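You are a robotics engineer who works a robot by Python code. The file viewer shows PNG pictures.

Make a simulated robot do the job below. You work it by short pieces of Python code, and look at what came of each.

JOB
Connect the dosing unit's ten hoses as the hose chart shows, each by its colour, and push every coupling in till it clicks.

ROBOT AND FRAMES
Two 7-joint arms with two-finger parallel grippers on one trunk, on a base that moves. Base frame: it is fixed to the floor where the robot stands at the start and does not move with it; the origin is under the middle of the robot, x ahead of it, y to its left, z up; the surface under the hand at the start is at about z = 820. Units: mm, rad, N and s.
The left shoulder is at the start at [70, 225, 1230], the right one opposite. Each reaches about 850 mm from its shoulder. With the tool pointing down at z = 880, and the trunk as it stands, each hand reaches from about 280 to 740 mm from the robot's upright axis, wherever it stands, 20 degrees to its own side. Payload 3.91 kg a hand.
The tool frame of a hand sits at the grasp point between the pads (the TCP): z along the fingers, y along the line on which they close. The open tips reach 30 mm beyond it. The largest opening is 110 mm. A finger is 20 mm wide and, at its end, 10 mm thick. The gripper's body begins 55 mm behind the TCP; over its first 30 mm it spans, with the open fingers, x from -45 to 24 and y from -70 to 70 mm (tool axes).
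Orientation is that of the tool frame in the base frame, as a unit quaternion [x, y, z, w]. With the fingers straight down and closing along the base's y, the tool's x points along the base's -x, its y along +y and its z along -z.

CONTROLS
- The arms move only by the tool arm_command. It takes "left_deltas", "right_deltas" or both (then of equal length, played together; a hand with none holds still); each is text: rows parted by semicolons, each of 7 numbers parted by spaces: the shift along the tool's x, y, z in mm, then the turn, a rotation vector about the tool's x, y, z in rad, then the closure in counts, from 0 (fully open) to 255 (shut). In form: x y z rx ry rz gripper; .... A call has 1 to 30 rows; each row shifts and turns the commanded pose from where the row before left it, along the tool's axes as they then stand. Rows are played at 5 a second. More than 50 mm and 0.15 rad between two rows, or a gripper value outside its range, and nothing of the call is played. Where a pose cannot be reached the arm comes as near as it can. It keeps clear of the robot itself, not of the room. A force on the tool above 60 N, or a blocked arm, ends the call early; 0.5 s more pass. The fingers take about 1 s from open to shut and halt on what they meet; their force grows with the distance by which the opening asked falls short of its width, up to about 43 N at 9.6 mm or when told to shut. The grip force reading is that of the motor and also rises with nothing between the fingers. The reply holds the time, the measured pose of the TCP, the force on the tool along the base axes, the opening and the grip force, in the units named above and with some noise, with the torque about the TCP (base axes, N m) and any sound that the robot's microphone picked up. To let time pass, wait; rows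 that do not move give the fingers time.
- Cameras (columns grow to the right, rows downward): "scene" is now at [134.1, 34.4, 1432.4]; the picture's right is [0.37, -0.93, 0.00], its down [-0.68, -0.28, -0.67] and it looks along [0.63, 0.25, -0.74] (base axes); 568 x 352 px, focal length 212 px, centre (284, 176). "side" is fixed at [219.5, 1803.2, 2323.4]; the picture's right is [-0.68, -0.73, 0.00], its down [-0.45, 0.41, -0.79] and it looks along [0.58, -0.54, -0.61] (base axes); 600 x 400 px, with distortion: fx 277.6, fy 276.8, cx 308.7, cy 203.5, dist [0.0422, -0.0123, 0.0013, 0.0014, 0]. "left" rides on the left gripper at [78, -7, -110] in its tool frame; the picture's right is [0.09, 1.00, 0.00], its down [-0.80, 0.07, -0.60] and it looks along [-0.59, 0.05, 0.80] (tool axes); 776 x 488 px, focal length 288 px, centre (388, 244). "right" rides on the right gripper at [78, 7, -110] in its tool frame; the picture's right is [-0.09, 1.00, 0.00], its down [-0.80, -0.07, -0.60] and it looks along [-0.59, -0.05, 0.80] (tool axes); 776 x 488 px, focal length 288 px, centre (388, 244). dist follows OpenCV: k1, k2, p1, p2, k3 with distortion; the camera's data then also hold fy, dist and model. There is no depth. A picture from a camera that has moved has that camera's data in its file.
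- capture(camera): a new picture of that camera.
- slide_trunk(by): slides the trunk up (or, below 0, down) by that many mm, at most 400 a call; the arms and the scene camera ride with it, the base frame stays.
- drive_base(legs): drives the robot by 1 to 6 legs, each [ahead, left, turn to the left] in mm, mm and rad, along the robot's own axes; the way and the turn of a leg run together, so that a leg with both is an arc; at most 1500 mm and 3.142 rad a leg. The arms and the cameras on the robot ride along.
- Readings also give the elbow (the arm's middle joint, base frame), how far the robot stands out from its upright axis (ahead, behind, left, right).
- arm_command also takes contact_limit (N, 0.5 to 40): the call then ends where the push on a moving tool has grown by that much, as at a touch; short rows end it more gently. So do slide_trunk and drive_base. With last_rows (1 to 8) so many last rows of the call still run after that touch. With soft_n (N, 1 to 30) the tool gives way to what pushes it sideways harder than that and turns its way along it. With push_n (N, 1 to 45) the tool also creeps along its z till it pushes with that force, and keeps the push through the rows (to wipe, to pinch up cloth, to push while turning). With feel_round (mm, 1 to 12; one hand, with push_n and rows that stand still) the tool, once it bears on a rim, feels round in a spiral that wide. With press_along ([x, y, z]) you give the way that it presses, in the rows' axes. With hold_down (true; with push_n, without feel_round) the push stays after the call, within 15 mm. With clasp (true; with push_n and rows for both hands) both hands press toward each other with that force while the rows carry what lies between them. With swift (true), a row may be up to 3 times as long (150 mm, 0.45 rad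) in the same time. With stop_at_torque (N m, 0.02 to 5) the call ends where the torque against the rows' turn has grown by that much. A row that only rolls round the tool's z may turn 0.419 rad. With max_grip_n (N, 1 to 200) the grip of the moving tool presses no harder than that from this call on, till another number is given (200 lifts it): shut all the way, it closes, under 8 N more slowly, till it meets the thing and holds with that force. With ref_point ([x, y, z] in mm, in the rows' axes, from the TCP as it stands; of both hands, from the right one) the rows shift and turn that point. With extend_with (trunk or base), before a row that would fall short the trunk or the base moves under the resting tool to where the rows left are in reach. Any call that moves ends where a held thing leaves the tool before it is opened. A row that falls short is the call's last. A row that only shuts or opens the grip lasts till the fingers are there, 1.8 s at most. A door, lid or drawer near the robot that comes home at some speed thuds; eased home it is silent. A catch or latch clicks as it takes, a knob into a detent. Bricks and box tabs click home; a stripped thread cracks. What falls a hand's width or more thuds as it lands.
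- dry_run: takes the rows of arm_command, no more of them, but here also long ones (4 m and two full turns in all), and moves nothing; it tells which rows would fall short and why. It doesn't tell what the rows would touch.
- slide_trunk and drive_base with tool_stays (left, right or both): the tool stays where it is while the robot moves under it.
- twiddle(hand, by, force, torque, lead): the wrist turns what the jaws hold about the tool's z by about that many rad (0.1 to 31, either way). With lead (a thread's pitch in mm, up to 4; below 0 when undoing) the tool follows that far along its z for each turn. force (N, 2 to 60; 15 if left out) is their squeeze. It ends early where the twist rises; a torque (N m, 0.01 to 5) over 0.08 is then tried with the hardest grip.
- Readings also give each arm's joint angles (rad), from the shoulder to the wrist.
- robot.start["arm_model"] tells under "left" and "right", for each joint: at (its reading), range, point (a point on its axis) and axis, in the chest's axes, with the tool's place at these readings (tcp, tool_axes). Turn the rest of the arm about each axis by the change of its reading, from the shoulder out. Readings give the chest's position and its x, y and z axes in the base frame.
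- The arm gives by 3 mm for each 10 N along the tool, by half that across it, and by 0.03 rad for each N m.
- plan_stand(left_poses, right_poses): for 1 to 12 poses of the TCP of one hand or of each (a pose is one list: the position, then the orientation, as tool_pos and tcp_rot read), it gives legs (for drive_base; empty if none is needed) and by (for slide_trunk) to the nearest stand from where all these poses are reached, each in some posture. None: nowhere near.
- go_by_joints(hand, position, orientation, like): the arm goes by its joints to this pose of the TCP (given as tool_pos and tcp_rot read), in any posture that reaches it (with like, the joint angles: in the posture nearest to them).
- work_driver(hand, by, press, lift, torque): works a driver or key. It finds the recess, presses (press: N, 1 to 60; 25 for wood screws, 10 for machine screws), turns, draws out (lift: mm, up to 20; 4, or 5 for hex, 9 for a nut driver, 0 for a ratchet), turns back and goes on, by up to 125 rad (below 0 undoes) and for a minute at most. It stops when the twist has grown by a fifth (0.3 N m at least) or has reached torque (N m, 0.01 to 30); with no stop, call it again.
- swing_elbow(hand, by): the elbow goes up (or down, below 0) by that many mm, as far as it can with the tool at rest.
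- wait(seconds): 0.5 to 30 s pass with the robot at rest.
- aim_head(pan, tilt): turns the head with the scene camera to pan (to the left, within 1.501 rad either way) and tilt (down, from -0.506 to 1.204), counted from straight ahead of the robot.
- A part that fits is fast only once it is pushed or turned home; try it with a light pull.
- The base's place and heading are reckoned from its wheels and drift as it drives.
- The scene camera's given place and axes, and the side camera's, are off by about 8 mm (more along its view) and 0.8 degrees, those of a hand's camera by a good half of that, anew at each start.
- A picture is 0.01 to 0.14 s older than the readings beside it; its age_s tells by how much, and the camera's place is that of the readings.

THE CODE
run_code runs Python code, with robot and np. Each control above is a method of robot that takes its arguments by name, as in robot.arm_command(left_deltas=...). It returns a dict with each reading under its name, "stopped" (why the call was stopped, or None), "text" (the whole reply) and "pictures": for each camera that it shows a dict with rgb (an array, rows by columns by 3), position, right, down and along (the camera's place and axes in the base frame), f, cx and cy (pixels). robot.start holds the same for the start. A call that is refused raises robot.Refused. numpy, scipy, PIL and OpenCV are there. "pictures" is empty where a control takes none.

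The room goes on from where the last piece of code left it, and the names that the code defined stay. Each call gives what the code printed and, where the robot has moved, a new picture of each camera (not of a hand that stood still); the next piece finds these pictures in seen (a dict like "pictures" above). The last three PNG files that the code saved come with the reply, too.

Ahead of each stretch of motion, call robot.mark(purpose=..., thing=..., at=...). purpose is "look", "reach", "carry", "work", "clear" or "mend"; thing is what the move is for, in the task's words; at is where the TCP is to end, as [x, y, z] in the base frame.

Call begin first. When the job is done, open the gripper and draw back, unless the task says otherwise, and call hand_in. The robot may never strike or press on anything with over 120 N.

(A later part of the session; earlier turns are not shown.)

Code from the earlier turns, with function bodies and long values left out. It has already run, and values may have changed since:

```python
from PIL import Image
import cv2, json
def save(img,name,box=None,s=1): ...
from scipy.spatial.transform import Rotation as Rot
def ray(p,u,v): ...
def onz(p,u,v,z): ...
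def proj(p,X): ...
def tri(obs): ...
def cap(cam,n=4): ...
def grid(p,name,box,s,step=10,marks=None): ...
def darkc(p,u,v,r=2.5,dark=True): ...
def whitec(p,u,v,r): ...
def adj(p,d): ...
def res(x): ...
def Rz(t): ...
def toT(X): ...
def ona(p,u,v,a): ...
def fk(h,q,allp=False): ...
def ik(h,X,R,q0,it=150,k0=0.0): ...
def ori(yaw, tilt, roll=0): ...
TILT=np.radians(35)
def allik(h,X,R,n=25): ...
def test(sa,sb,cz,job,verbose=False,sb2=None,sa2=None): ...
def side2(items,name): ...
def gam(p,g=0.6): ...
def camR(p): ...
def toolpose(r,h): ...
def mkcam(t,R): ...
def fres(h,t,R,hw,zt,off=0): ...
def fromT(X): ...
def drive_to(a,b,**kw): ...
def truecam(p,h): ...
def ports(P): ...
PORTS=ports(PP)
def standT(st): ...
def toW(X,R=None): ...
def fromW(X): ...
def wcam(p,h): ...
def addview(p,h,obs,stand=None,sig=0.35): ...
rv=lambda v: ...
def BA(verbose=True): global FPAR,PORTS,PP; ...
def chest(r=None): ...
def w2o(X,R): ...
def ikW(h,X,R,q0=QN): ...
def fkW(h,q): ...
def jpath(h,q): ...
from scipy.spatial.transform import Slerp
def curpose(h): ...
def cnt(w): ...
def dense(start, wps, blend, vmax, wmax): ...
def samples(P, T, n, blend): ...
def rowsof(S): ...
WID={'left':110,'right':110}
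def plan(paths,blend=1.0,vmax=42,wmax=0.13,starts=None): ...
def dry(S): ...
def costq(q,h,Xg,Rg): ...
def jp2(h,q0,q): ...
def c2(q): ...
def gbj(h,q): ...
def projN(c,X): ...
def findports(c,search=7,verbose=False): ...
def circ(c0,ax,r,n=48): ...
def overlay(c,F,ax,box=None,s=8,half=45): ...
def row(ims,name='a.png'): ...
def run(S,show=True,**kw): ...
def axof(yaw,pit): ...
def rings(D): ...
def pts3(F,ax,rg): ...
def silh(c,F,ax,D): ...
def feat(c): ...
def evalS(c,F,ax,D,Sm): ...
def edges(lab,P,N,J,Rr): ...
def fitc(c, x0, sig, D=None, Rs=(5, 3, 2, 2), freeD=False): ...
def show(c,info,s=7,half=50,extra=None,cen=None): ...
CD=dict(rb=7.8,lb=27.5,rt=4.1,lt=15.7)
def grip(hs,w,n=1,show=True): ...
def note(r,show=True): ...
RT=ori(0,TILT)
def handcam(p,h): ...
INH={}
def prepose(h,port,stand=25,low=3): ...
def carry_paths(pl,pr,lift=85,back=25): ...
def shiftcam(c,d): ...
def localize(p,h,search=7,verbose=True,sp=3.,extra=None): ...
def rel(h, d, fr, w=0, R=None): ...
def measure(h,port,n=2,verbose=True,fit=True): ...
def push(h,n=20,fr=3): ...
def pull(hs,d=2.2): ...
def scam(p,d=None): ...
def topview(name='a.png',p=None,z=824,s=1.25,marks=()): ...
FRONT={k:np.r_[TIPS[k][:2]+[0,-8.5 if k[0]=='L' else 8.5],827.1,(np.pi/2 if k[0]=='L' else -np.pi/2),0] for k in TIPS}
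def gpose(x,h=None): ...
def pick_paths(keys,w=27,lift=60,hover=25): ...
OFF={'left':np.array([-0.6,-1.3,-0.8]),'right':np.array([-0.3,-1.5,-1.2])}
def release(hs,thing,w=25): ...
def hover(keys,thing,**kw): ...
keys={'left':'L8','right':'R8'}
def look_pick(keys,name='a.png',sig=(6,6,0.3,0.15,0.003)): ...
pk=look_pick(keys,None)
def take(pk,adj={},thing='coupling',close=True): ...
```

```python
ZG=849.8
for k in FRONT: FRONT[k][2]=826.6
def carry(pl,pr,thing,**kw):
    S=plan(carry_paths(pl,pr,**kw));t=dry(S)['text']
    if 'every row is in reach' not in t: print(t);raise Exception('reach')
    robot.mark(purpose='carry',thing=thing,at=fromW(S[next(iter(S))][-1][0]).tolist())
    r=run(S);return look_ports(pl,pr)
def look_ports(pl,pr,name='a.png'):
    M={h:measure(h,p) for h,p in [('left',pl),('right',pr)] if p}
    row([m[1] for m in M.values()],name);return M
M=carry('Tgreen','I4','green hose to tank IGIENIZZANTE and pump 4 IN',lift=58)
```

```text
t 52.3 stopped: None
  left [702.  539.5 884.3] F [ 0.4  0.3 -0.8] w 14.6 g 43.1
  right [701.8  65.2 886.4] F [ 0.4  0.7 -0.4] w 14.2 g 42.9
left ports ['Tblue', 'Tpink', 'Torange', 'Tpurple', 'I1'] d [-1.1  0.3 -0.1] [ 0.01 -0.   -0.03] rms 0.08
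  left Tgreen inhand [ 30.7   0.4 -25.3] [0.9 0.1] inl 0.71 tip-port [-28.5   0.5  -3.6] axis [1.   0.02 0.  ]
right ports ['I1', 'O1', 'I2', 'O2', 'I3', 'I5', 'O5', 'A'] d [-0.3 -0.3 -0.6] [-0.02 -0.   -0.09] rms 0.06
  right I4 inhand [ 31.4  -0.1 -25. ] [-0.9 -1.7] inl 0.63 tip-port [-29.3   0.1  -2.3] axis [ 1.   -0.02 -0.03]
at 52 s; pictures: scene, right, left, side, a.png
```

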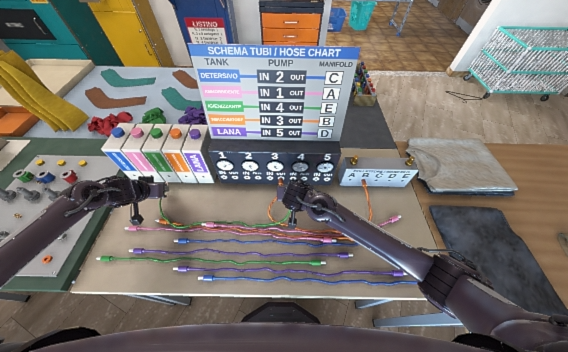

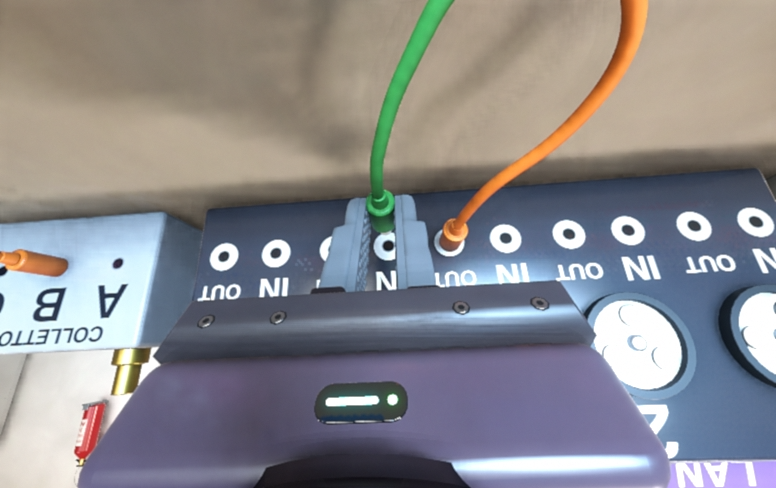

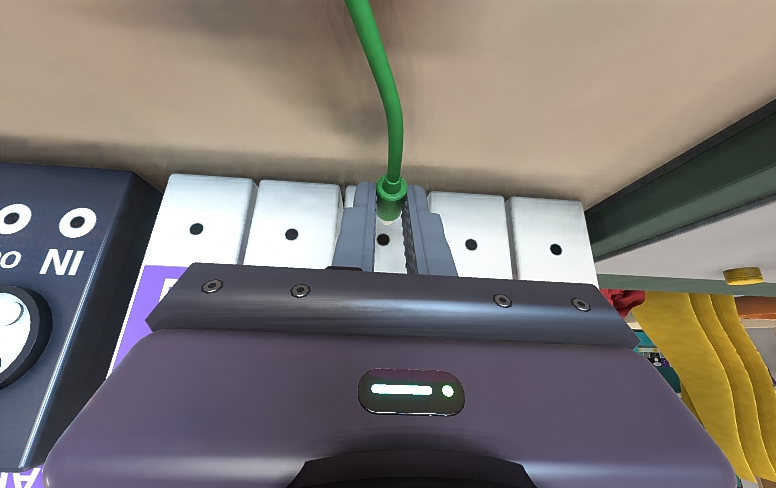

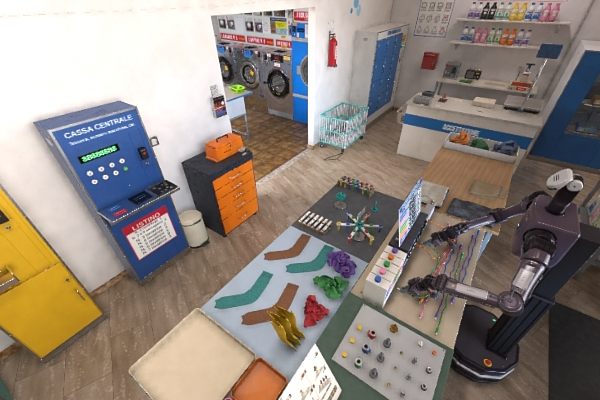

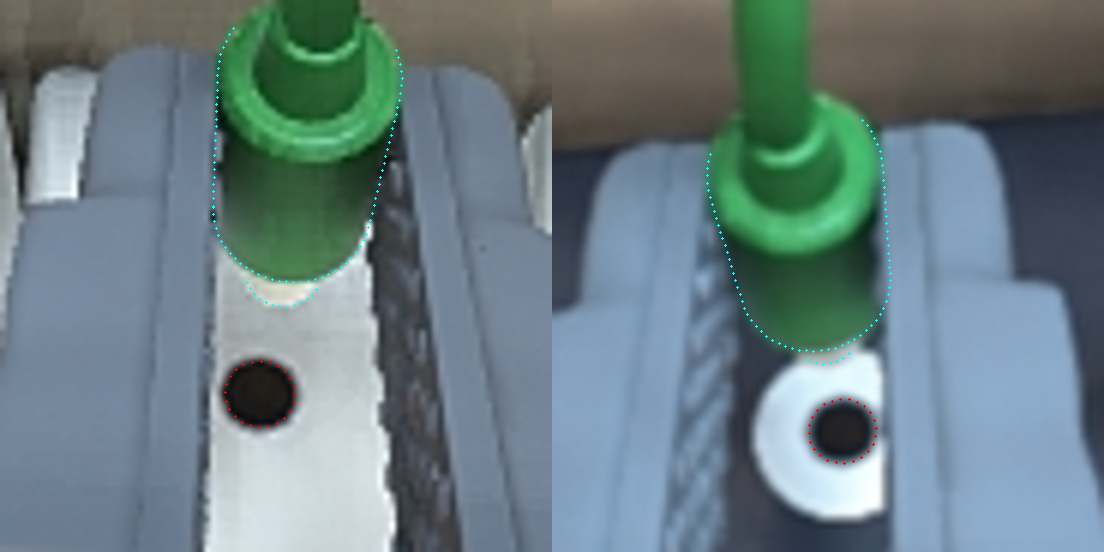

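```python
def plug(M,pl,pr,thing):
    P={h:p for h,p in [('left',pl),('right',pr)] if p}
    h0=next(iter(P))
    robot.mark(purpose='work',thing=thing,at=fromW(PORTS[P[h0]]-INH[h0][:3]).tolist())
    kw={h+'_deltas':'; '.join(rel(h,np.array([-3.5,0,0.2])-M[h][0],[.35,.45,.2])) for h in P}
    r=note(robot.arm_command(**kw),False)
    if r['stopped'] or max(np.linalg.norm(r[h+'_contact_force']) for h in P)>4: note(r);return False
    ok={}
    for h,p in P.items():
        e=measure(h,p,verbose=False)[0]
        if np.hypot(e[1],e[2])>2.2:
            note(robot.arm_command(**{h+'_deltas':rel(h,[0,-e[1],-e[2]],[1])[0]}),False)
        r=push(h);ok[h]='snap' in r['text'] or 'click' in r['text']
        dep=measure(h,p,verbose=False,fit=False)[0][0]
        if not ok[h]: print('NO SNAP',h);return False
    robot.mark(purpose='work',thing='light pull on the '+thing,at=fromW(curpose(h0)[0]).tolist())
    kw={h+'_deltas':'; '.join(rel(h,[-6,0,0],[.5,.5,0,0])) for h in P}
    r=note(robot.arm_command(**kw),False)
    good=True
    for h,p in P.items():
        f=toT(r[h+'_mean force'])[0];dep=measure(h,p,verbose=False,fit=False)[0][0];print('PULL',h,round(f,1),round(toT(r[h+'_contact_force'])[0],1),'depth',round(dep,1));good&=bool(f>2.5 and dep>11.5)
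    return good
ok=plug(M,'Tgreen','I4','green hose couplings');print(ok)
topview(marks=[FRONT[k] for k in FRONT if k[1] not in '89']);
```

```text
left Tgreen inhand [ 30.8   0.3 -25.3] [0.5 0.1] inl 0.7 tip-port [-3.3  0.5  0.4] axis [ 1.  0. -0.]
t 57.2 stopped: stopped in row 2 (left hand): it sank and bears again, or is held from two sides; the commanded pose is now the measured one
  > left_mean force: [-6.83, -2.35, 2.29]
  > right_mean force: [-0.45, -0.21, 0.28]
  > the left tool went since the first touch: [15.0, 3.5, 2.0]
  > heard: snap
  left [745.7 540.1 891.5] F [-4.8  0.7  2.9] w 14.6 g 43.1
  left Tgreen inhand [ 30.2   0.2 -25.1] [0.4 0.1] inl 0 tip-port [13.  -0.2  0.9] axis [ 1.   -0.01 -0.04]
  right I4 inhand [ 31.7  -0.1 -25.2] [-0.6 -0.6] inl 0.69 tip-port [-2.7  0.4  0.3] axis [ 1.   -0.01 -0.01]
t 61.2 stopped: stopped in row 2 (right hand): it sank and bears again, or is held from two sides; the commanded pose is now the measured one
  > left_mean force: [-3.04, 0.07, 0.1]
  > right_mean force: [-7.9, -2.67, 2.0]
  > the right tool went since the first touch: [14.8, 4.0, 2.2]
  > heard: snap
  right [743.7  65.3 891. ] F [-3.4 -2.   1.3] w 14.2 g 43.0
  right I4 inhand [ 30.7   0.  -24.7] [ 0.4 -1.4] inl 0 tip-port [10.9  0.6  1. ] axis [ 1.   -0.   -0.07]
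  left Tgreen inhand [ 30.2   0.2 -25.1] [0.4 0.1] inl 0 tip-port [13.  -0.2  0.8] axis [ 1.   -0.01 -0.03]
PULL left 3.9 4.2 depth 13.0
  right I4 inhand [ 30.7   0.  -24.7] [ 0.4 -1.4] inl 0 tip-port [10.9  0.6  1. ] axis [ 1.   -0.   -0.06]
PULL right 5.8 6.3 depth 10.9
False
at 62 s; pictures: scene, right, left, side, a.png
```

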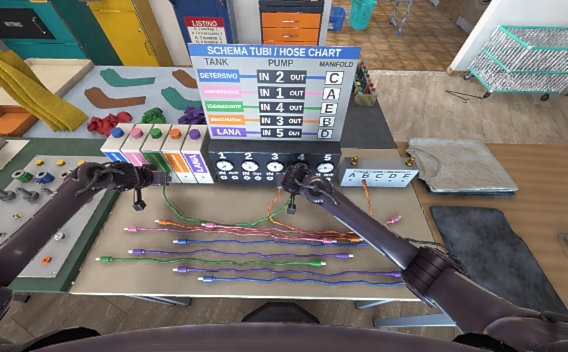

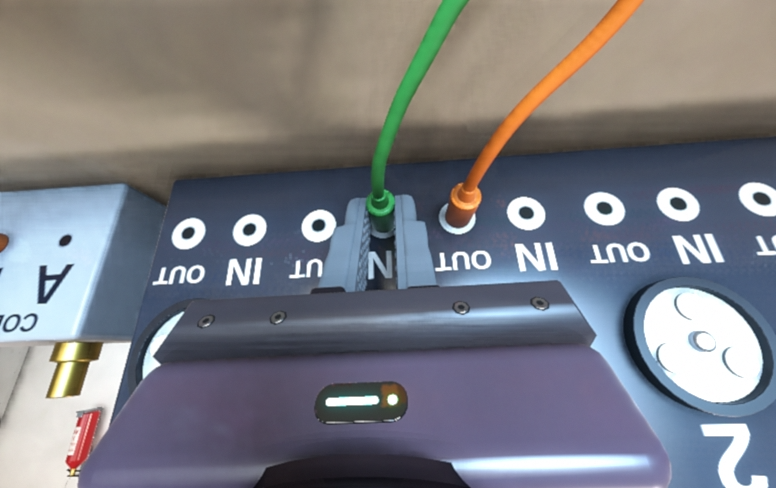

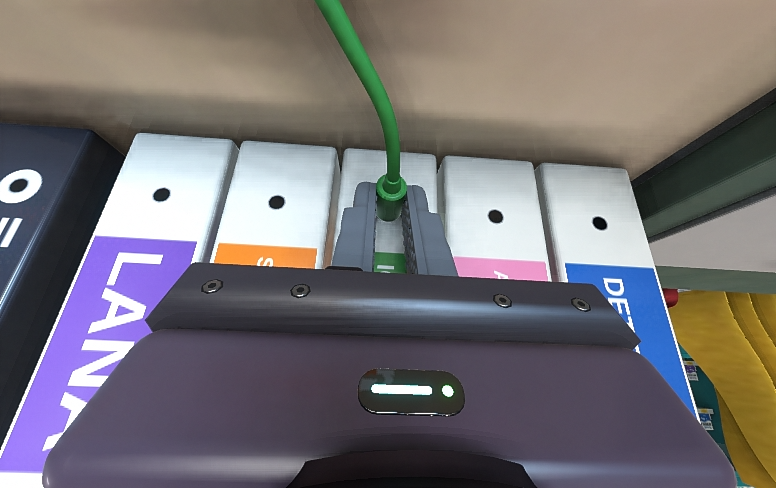

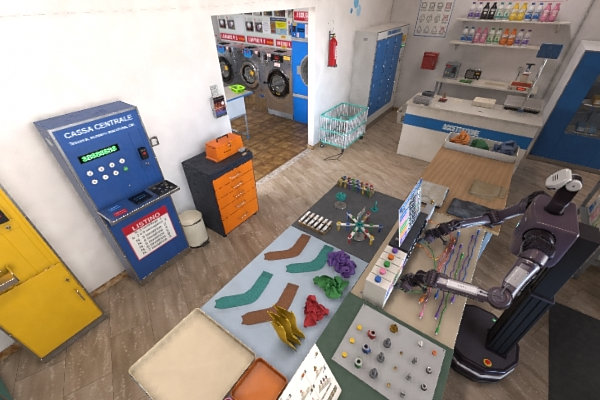

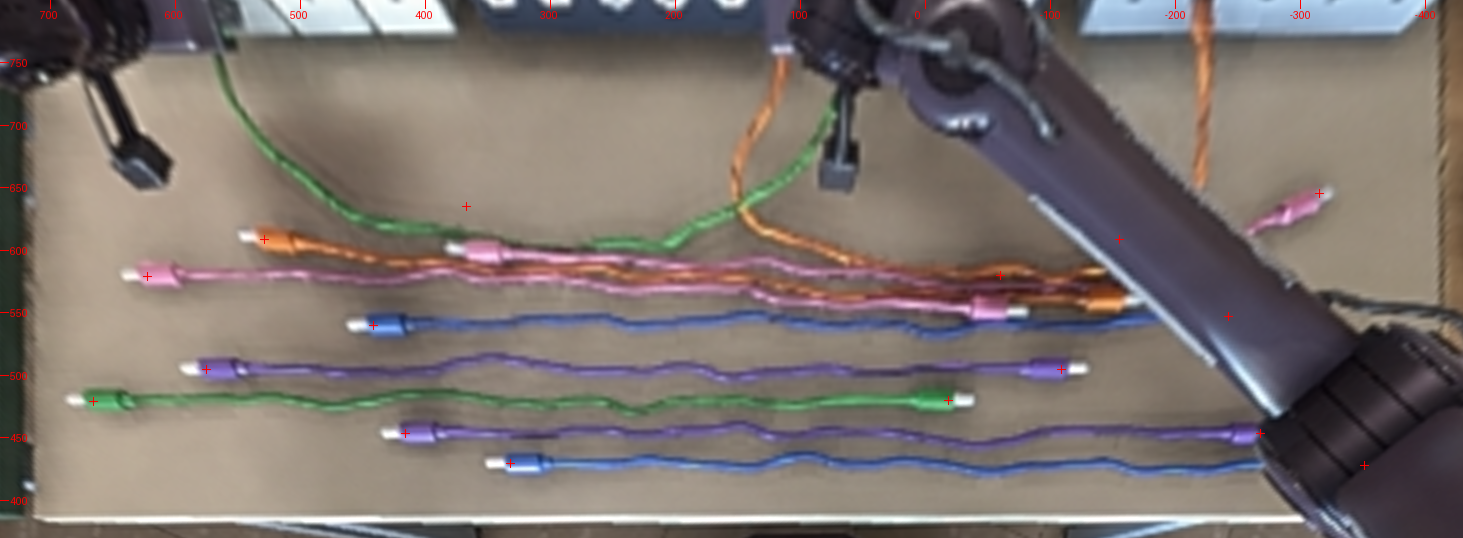

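```python
def seatview(c,port,s=9,half=32,fronts=(0,)):
    from PIL import ImageDraw
    ex=np.array([1.,0,0]);u,v=proj(c,PORTS[port]-15*ex);box=(int(u-half),int(v-half),int(u+half),int(v+half))
    im=Image.fromarray(c['rgb']).crop(box);im=im.resize((im.width*s,im.height*s),Image.BICUBIC);d=ImageDraw.Draw(im)
    for f in fronts:
        for o,r in [(f,CD['rb']),(f-CD['lb'],CD['rb']-0.4)]:
            for p in (projN(c,circ(PORTS[port]+o*ex,ex,r,36))+.5-box[:2])*s: d.ellipse([p[0]-1,p[1]-1,p[0]+1,p[1]+1],fill='cyan')
    return im
p=cap('right',3);c,ob,d=localize(p,'right');p2=cap('left',3);c2,ob,d=localize(p2,'left')
row([seatview(c,'I4',8,fronts=(-2,)),seatview(c,'O3',8,fronts=(-2,)),seatview(c2,'Tgreen',8,fronts=(-2,))])
x,info=fitc(c,[*(PORTS['O3']-[2,0,0]),0,0],[5,0.3,0.3,0.01,0.01]);print(x[:3]-PORTS['O3'],info['inl'])
```

```text
right ports ['I2', 'O2', 'I3', 'O4', 'I5', 'O5', 'A'] d [-0.2 -1.4 -1.6] [-0.06  0.   -0.08] rms 0.06
left ports ['Tblue', 'Tpink', 'Torange', 'Tpurple', 'I1'] d [0.2 0.6 0.3] [-0.06 -0.   -0.05] rms 0.11
[-1.15  0.55  0.19] 0.8404255319148937
at 62 s; pictures: a.png
```

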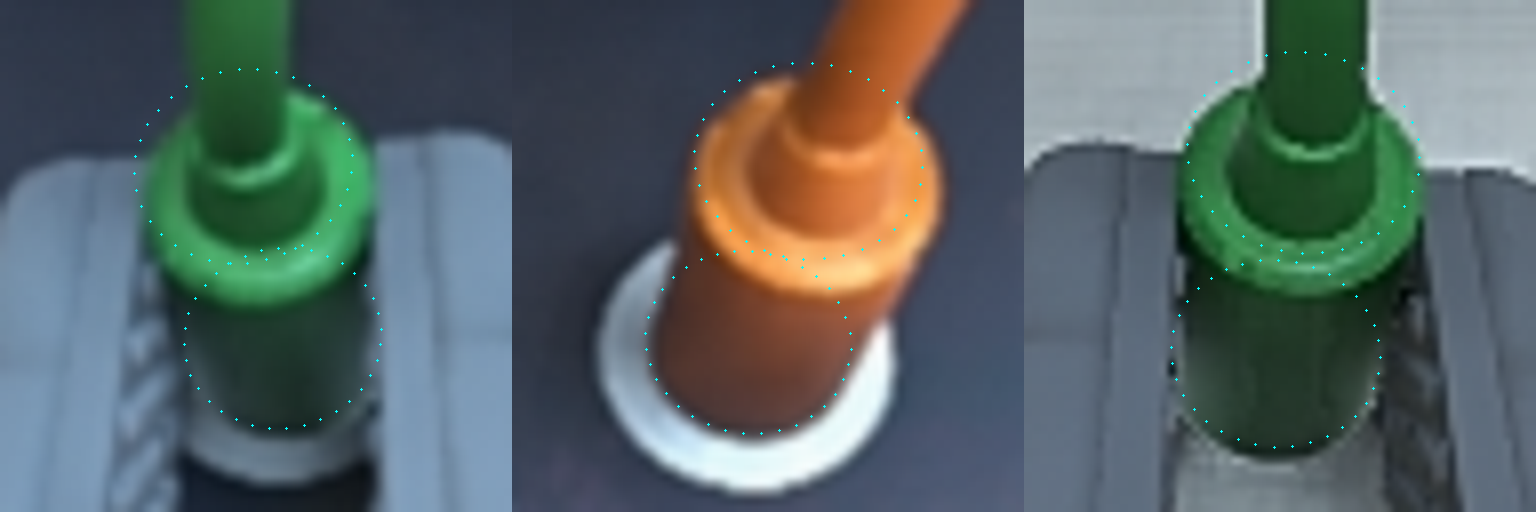

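```python
FRONT['L7']=np.array([601,366,826.6,np.radians(84),0]);FRONT['R7']=np.array([642,-313,826.6,np.radians(-62),0])
release(['left','right'],'green hose')
keys={'left':'L7','right':'R7'}
r=hover(keys,'pink hose couplings',w=22,hover=28)
pk=look_pick(keys,sig=(8,8,0.3,0.25,0.003))
```

```text
t 68.1 stopped: None
  left [594.4 338.8 877.7] F [-0.4  0.1  0.2] w 22.2 g 0.0
  right [ 624.9 -283.6  876.9] F [-0.1  1.  -0.7] w 22.4 g 0.1
left ports ['Tpurple'] d [ 0.1 -2.3 -1.9] [-0.01  0.01 -0.02] rms 0.01
left L7 front [599.5 362.3 826.6] was [601. 366.] yaw 85.4 inl 1.0 move [  1.1  -4.  -26.3] rot [-0.4 -0.7  1.6]
right ports ['C', 'D', 'E'] d [-1.   0.3 -2.1] [0.   0.01 0.  ] rms 0.02
right R7 front [ 637.3 -307.6  826.6] was [ 642. -313.] yaw -66.7 inl 1.0 move [  0.3   3.7 -24.4] rot [-0.2 -0.6 -4.9]
at 68 s; pictures: scene, right, left, side, a.png
```

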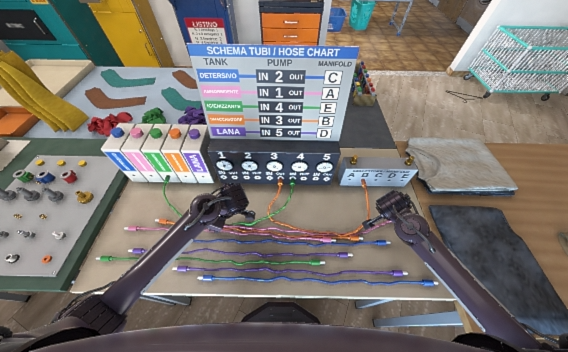

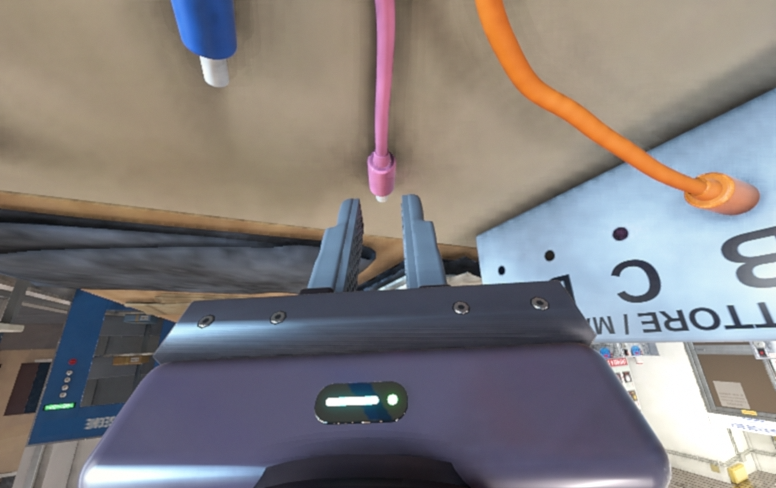

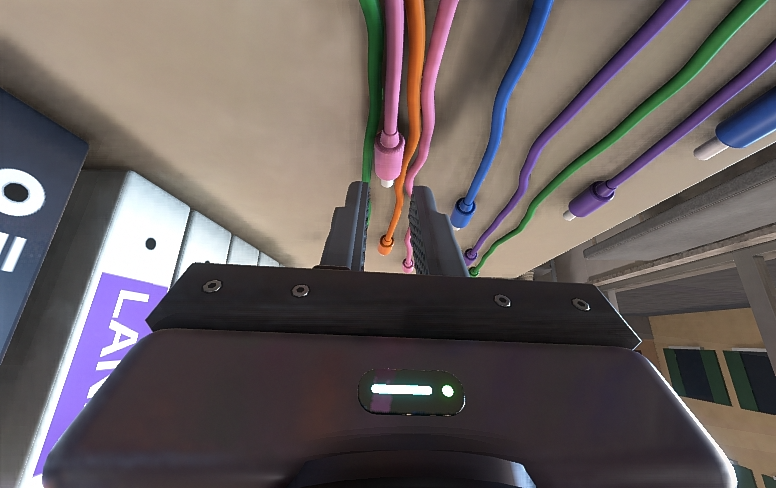

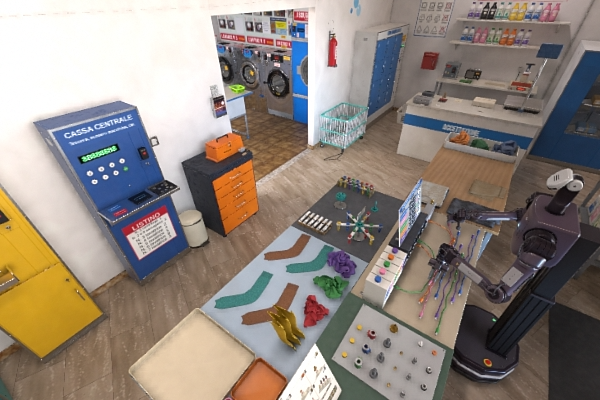

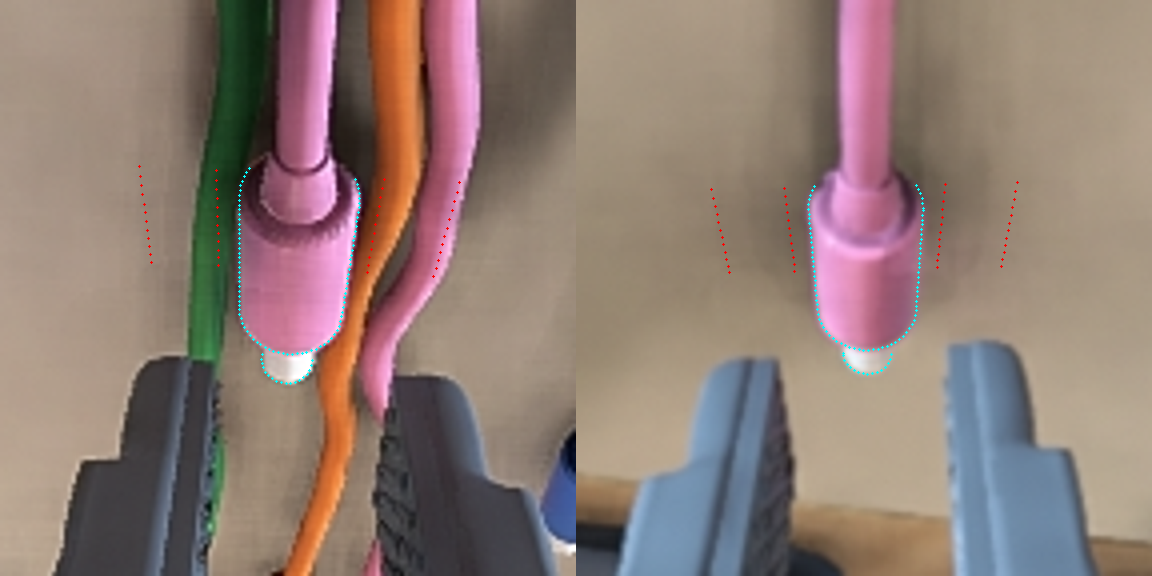

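```python
def handtop(c,cen,yaw,z=822,s=5,fw=(-70,110),lat=50,marks=()):
    from PIL import ImageDraw
    ax=axof(yaw,0);sd=np.cross([0,0,1.],ax)
    u=np.arange(fw[1],fw[0],-1/s);v=np.arange(lat,-lat,-1/s);vv,uu=np.meshgrid(v,u)
    X=np.r_[cen[:2],z]+uu[...,None]*ax+vv[...,None]*sd;uv=projN(c,X).astype(np.float32)
    im=Image.fromarray(cv2.remap(c['rgb'],uv[...,0],uv[...,1],cv2.INTER_CUBIC));d=ImageDraw.Draw(im)
    for k in range(-40,41,10): x=(lat-k)*s;d.line([x,0,x,im.height if k==0 else 8],fill='red');d.text((x-6,9),str(k),fill='red')
    for k in range(fw[0]//10*10+10,fw[1],10): y=(fw[1]-k)*s;d.line([0,y,8,y],fill='red');d.text((10,y-5),str(k),fill='red')
    return im
p=cap('left',3);c,ob,d=localize(p,'left',sp=2.);x=pk['left'][1]
row([handtop(c,x,x[3])])
```

```text
left ports ['Tpurple'] d [ 0.1 -2.3 -1.9] [-0.01  0.01 -0.02] rms 0.01
at 68 s; pictures: a.png
```

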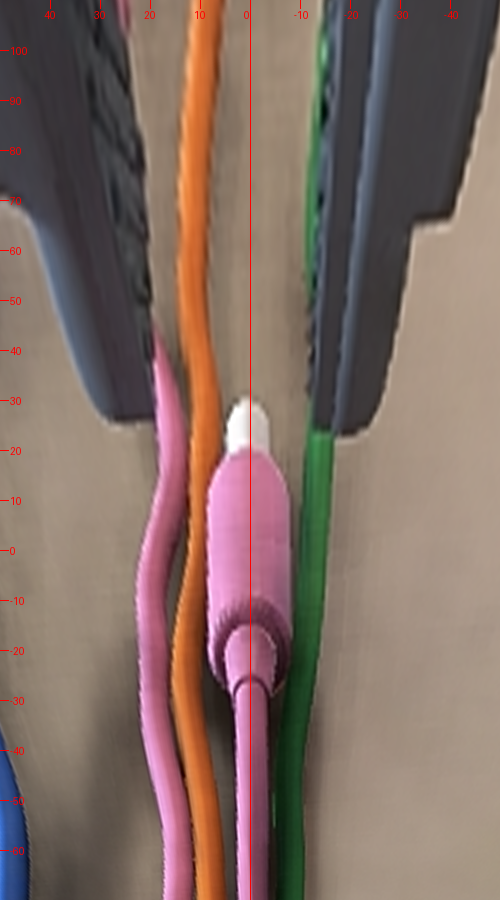

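```python
def seq(h,pts,R0,Rg,first=None):
    # pts: list of (offset, width, rotation fraction)
    sl=Slerp([0,1],Rot.from_matrix([R0,Rg]))
    return [(np.array(o,float),sl(f).as_matrix(),w) for o,w,f in pts]
d,x,R=pk['left'];ax=axof(x[3],0);sd=np.cross([0,0,1.],ax);Rg=ori(x[3],TILT)
A=d+52*ax-2*sd+[0,0,0.8];up=np.array([0,0,1.])
top=A*[1,1,0]+[0,0,A[2]+16]
dr,xr,Rr=pk['right'];Rgr=ori(xr[3],TILT)
S={'left':seq('left',[(0*A,22,0),(top*[.25,.25,0],1,.3),(top*[.7,.7,.3],1,.7),(top*[1,1,.7],1,1),(top,1,1)],R,Rg),
   'right':seq('right',[(0*A,22,0),(dr*[.3,.3,.05],22,.3),(dr*[.7,.7,.15],22,.7),(dr*[1,1,.27],22,1),(dr*[1,1,.36],22,1)],Rr,Rgr)}
r=run(S,False)
S={'left':seq('left',[(top+(A-top)*f,1,1) for f in (0,.3,.55,.75,.9,1)],R,Rg),'right':seq('right',[(dr*[1,1,.36+.64*f],22,1) for f in (0,.3,.55,.75,.9,1)],Rr,Rgr)}
r=run(S,contact_limit=5)
p=cap('left',2);c,ob,dd=localize(p,'left',sp=2.);print(c['tool'][0])
```

```text
t 71.1 stopped: stopped in row 5 (left hand): the force on the tool changed by as much as was asked; the commanded pose now lies on the row's line, as far along as the tool got
  left [601.2 386.5 856. ] F [0.  0.2 2. ] w 0.0 g 31.0
  right [ 625.9 -281.8  853.6] F [-0.3 -0.1 -0.5] w 22.4 g 0.1
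left ports ['Torange', 'Tpurple'] d [ 0.5 -1.4 -0.7] [-0.02 -0.   -0.02] rms 0.03
[602.11 382.84 853.77]
at 71 s; pictures: scene, right, left, side
```

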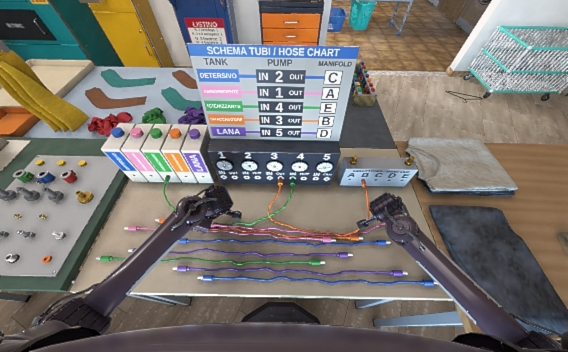

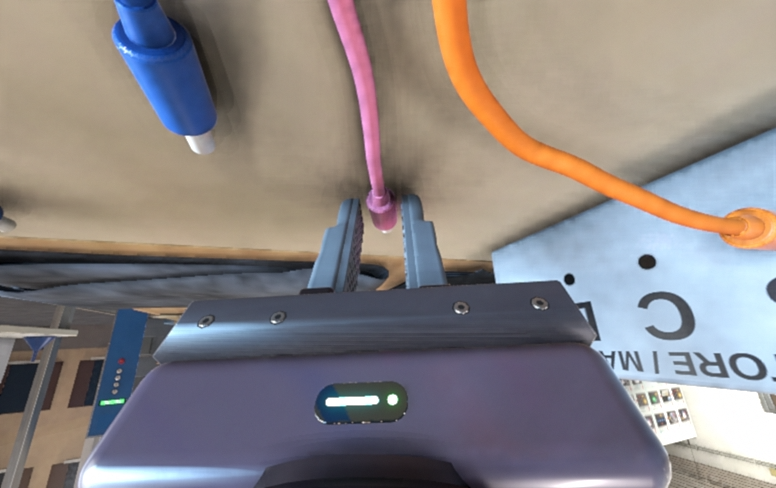

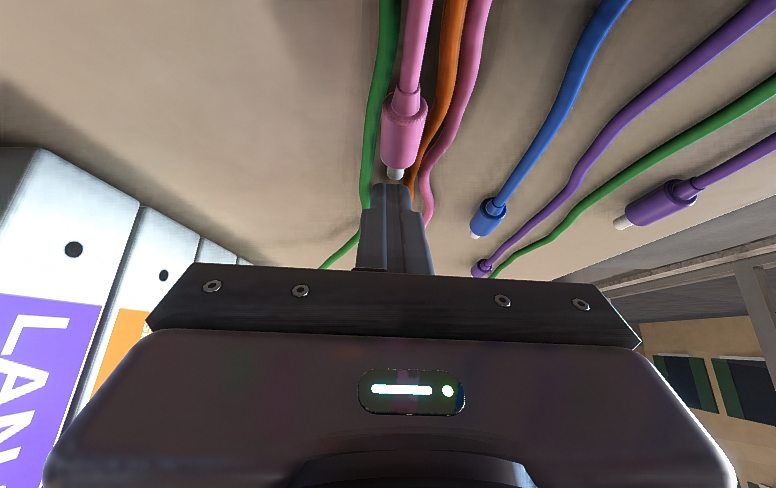

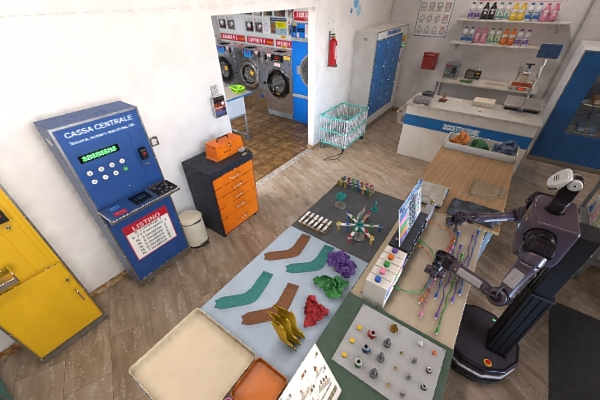

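```python
grid(gam(c,0.7),'/tmp/w/1.png',(340,130,450,250),7,10)
row([Image.open('/tmp/w/1.png'),handtop(c,x,x[3],fw=(-50,110))])
pk2=look_pick({'right':'R7'},None) if FRONT.update({'R7':xr}) is None else 0
```

```text
right ports ['C'] d [ 0.3  0.5 -2.2] [-0.    0.01  0.02] rms 0.01
right R7 front [ 638.3 -307.1  826.2] was [ 637.3 -307.6] yaw -66.7 inl 0.91 move [ 0.1  1.6 -1.7] rot [ 0.1 -0.   0.1]
at 71 s; pictures: 1.png, a.png
```

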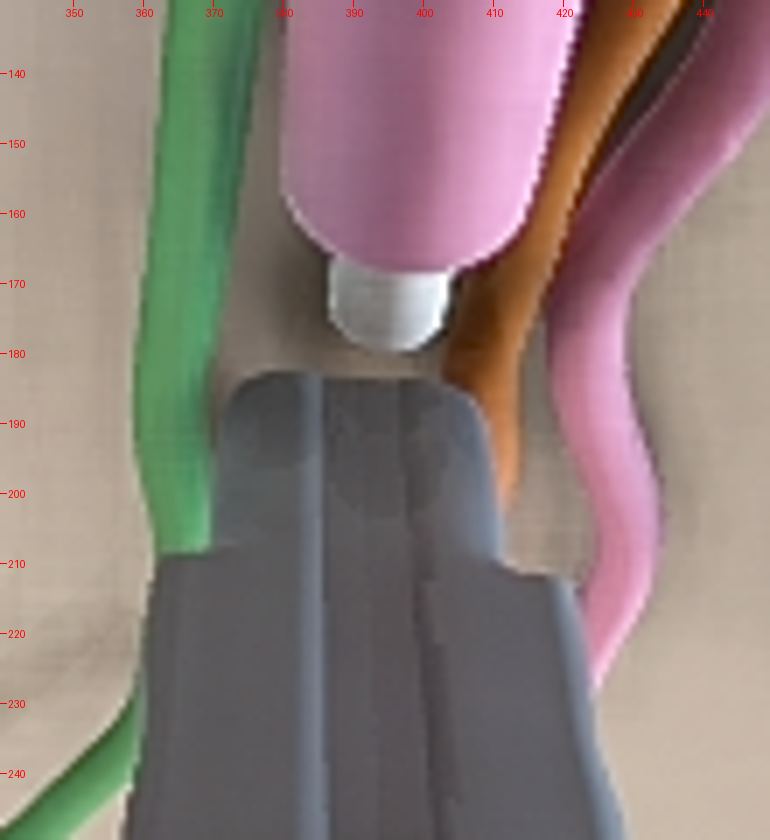

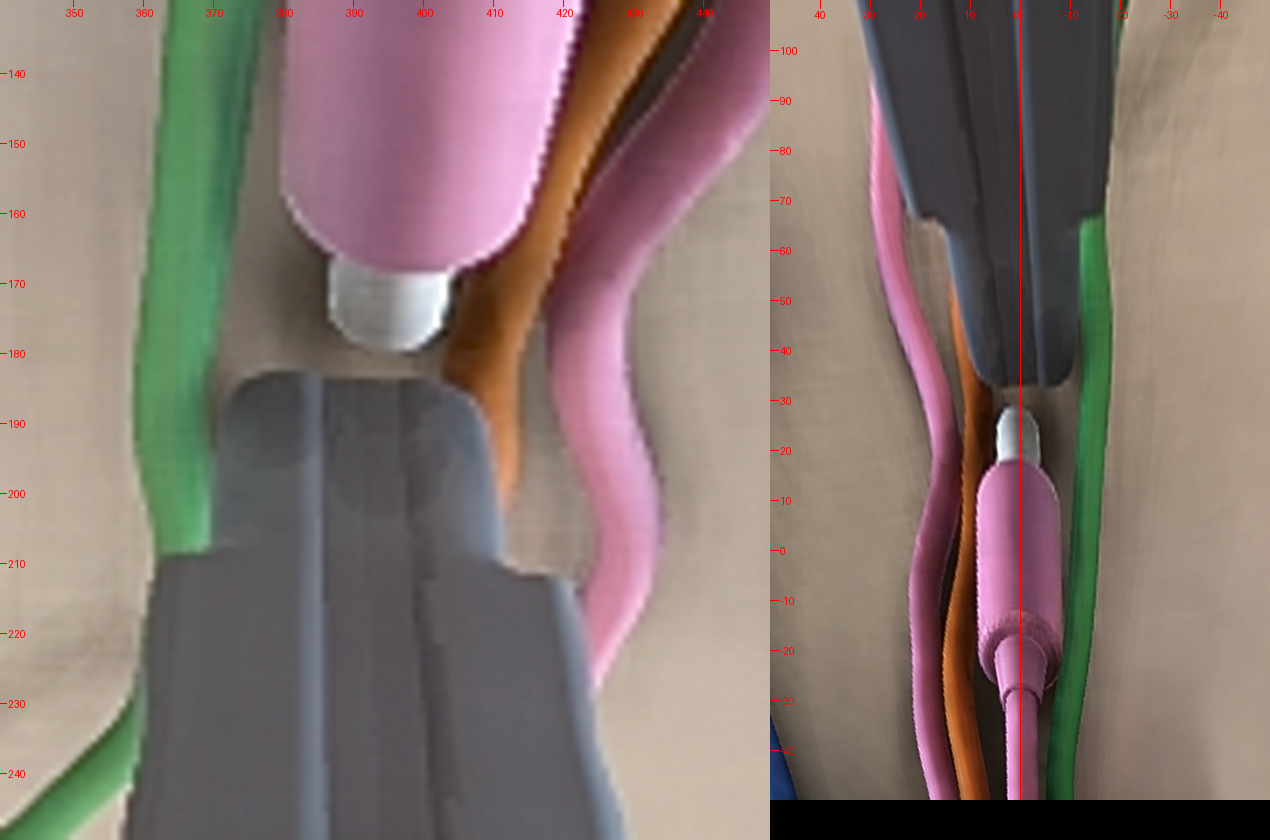

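```python
R=curpose('left')[1];Rr=curpose('right')[1];dr=pk2['right'][0]
S={'left':seq('left',[(0*up,1,1),(-3.5*sd+0.3*up,1,1),(-4.2*sd-1.2*up,1,1),(-4.2*sd-3.2*up,1,1)],R,R),'right':seq('right',[(dr*f,22,1) for f in (0,.4,.8,1)],Rr,Rr)}
r=run(S,contact_limit=5)
p=cap('left',2);c,ob,dd=localize(p,'left',sp=2.);print(c['tool'][0])
if not r['stopped']:
    r=grip(['left'],34)
    p=cap('left',2);c,ob,dd=localize(p,'left',sp=2.);print(c['tool'][0])
grid(gam(c,0.7),'/tmp/w/1.png',(320,110,470,250),5,10)
row([Image.open('/tmp/w/1.png'),handtop(c,x,x[3],fw=(-50,110))])
```

```text
t 72.6 stopped: stopped in row 3 (left hand): the force on the tool changed by as much as was asked; the commanded pose now lies on the row's line, as far along as the tool got
  left [604.5 385.3 856.3] F [-0.5  1.4  2.1] w 0.0 g 31.2
  right [ 626.1 -281.   851.3] F [-0.1 -0.4  0.6] w 22.4 g 0.2
left ports ['Torange', 'Tpurple'] d [-0.3 -2.4 -0.4] [ 0.03 -0.01 -0.01] rms 0.04
[605.63 382.33 853.53]
at 73 s; pictures: scene, left, side, 1.png, a.png
```

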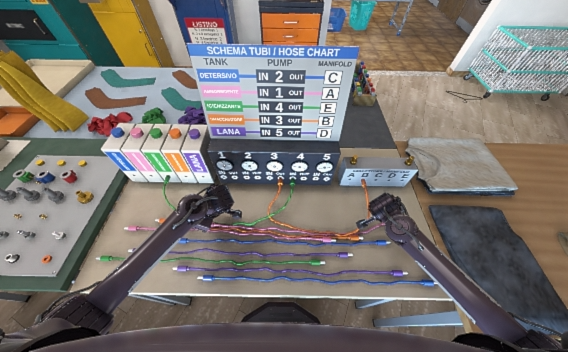

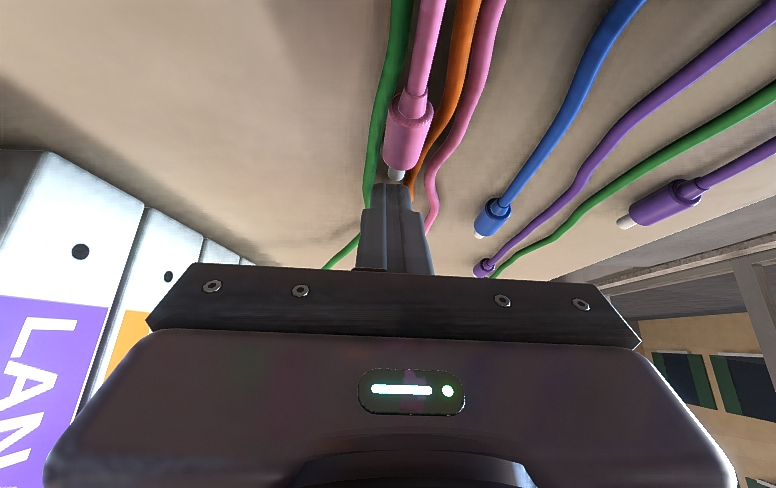

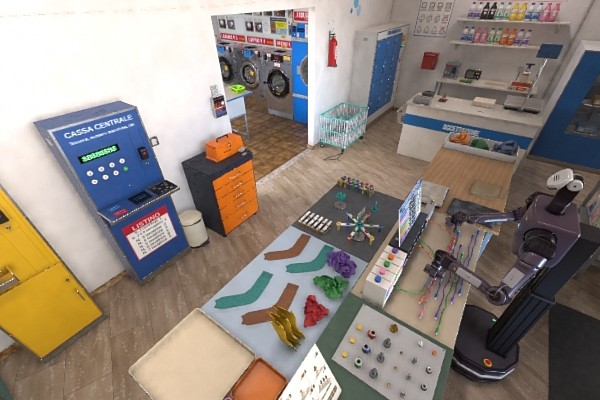

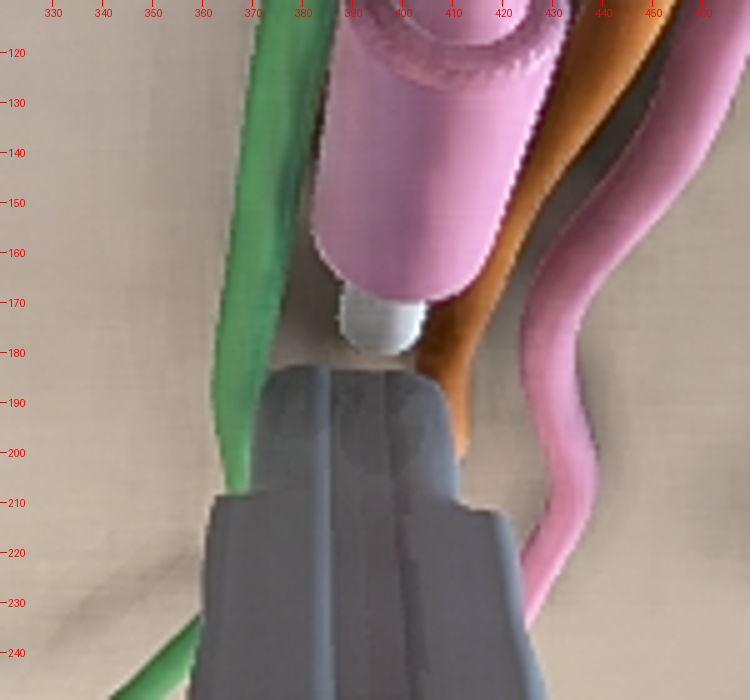

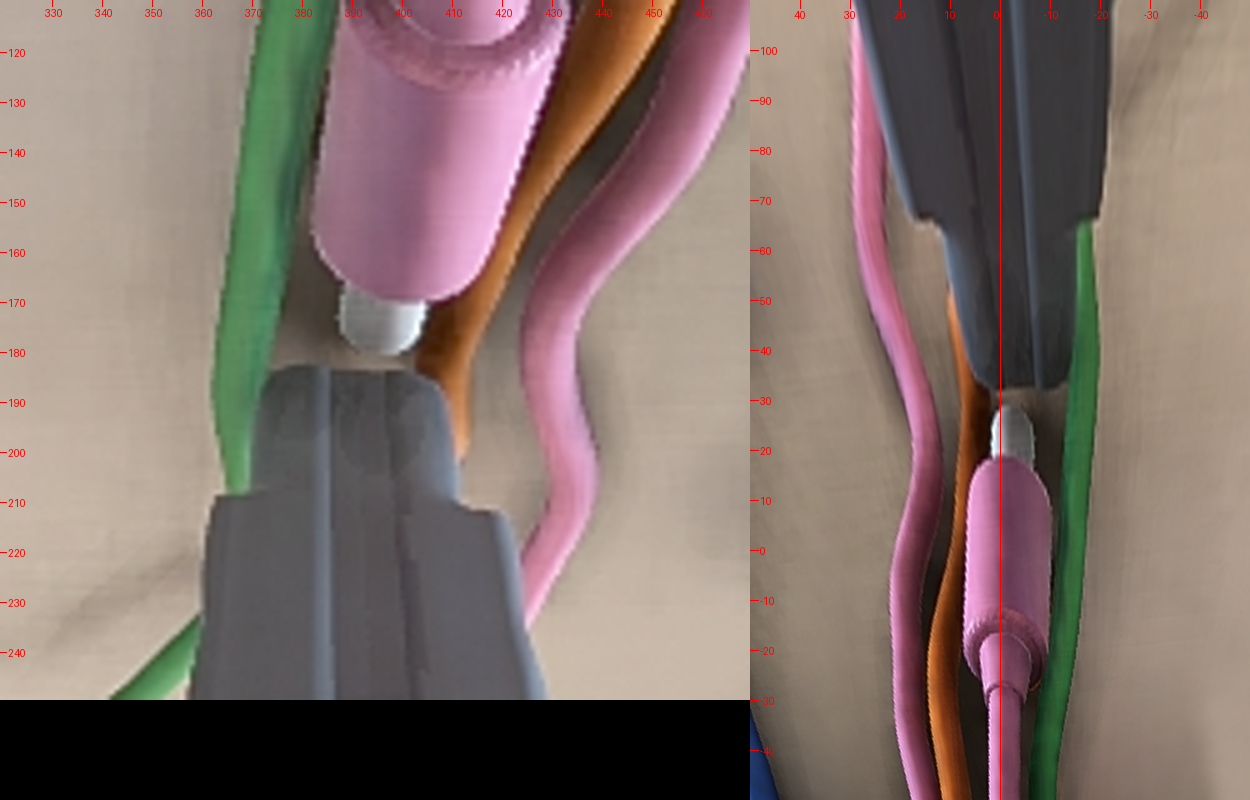

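```python
r=grip(['left'],38)
p=cap('left',2);c,ob,dd=localize(p,'left',sp=2.);print(c['tool'][0])
row([handtop(c,x,x[3],fw=(-50,110))])
```

```text
t 73.5 stopped: None
  > left_mean force: [-0.15, -0.31, 1.81]
  > right_mean force: [-0.07, -0.16, -0.03]
  left [604.7 385.  856.4] F [ 0.7 -0.6  2.1] w 38.0 g 0.1
left ports ['Torange', 'Tpurple'] d [ 0.2 -2.2 -0.8] [ 0.01  0.   -0.02] rms 0.01
[606.12 382.02 853.58]
at 74 s; pictures: scene, left, side, a.png
```

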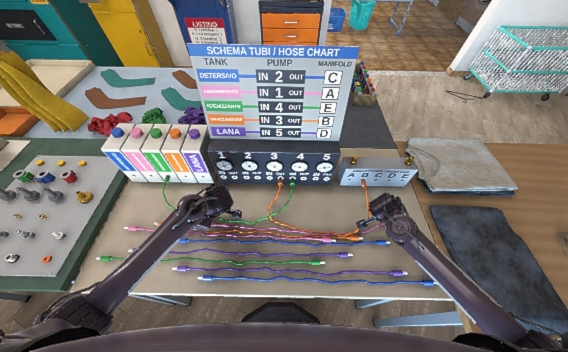

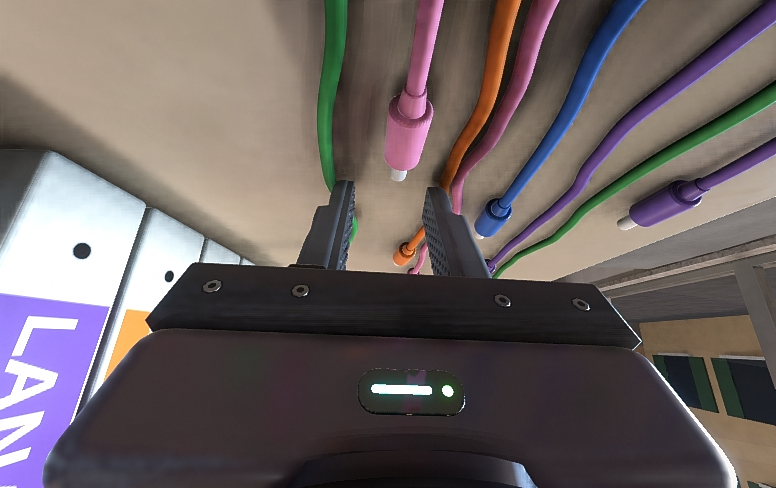

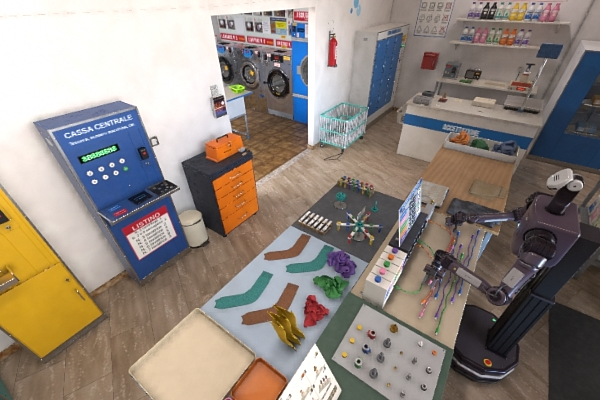

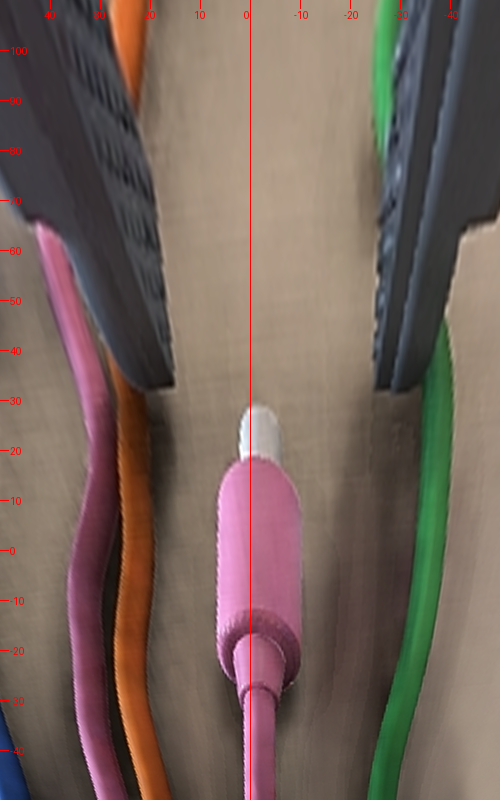

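```python
FRONT['L7']=x+np.r_[-1.5*sd,0,0]
pk=look_pick({'left':'L7','right':'R7'},None)
d,x,R=pk['left'];Rg=ori(x[3],TILT);d=d-1.3*sd;hz=d*[1,1,0]
S={'left':seq('left',[(0*up,38,0),(4*up,38,0),(hz*.25+5*up,21,.3),(hz*.65+5*up,21,.7),(hz*.93+4*up,21,1),(hz+2*up,21,1)],R,Rg)}
r=run(S,False)
def fin(pk):
    ims=[];r=grip(list(pk),0)
    for h in pk:
        p=cap(h,2);c,ob,d=localize(p,h,sp=2.,verbose=False);X,R=c['tool'];x=pk[h][1];Rh=R@RT.T
        F=Rh.T@(x[:3]-X);INH[h]=np.r_[F[0],0,F[2],0,-np.arcsin(Rh[2,0])];x0=INH[h].copy()
        hc=handcam(p,h);y,info=fitc(hc,INH[h],[0.7,1,1.5,0.02,0.02]);INH[h]=y
        print(h,'tcp',X.round(1),'expected',x0[:3].round(1),np.degrees(x0[4]).round(1),'fit',y[:3].round(1),np.degrees(y[3:]).round(1),round(info['inl'],2));ims.append(show(hc,info,5,46,cen=(386,215)))
    row(ims)
S={'left':seq('left',[(hz+(2+(d[2]-2)*f)*up,21,1) for f in (0,.5,.85,1)],R,Rg)}
r=run(S,contact_limit=5)
if not r['stopped']: fin(pk)
```

```text
left ports ['Torange', 'Tpurple'] d [ 0.3 -2.2 -0.8] [ 0.01  0.   -0.02] rms 0.01
left L7 front [602.2 362.9 826.4] was [601.  362.1] yaw 84.9 inl 0.96 move [ -6.6 -49.5  -3.8] rot [ 0.1 -0.1 -0.3]
right ports ['C'] d [ 0.4  1.1 -2.2] [-0.    0.01  0.02] rms 0.01
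right R7 front [ 638.3 -307.   826.3] was [ 637.3 -307.6] yaw -66.6 inl 0.86 move [-0.7  0.9 -0. ] rot [0.  0.  0.1]
t 76.0 stopped: stopped in row 3 (left hand): the force on the tool changed by as much as was asked; the commanded pose now lies on the row's line, as far along as the tool got
  left [599.7 335.5 856.9] F [-0.5 -0.2  1.5] w 20.9 g 0.1
at 76 s; pictures: scene, left, side
```

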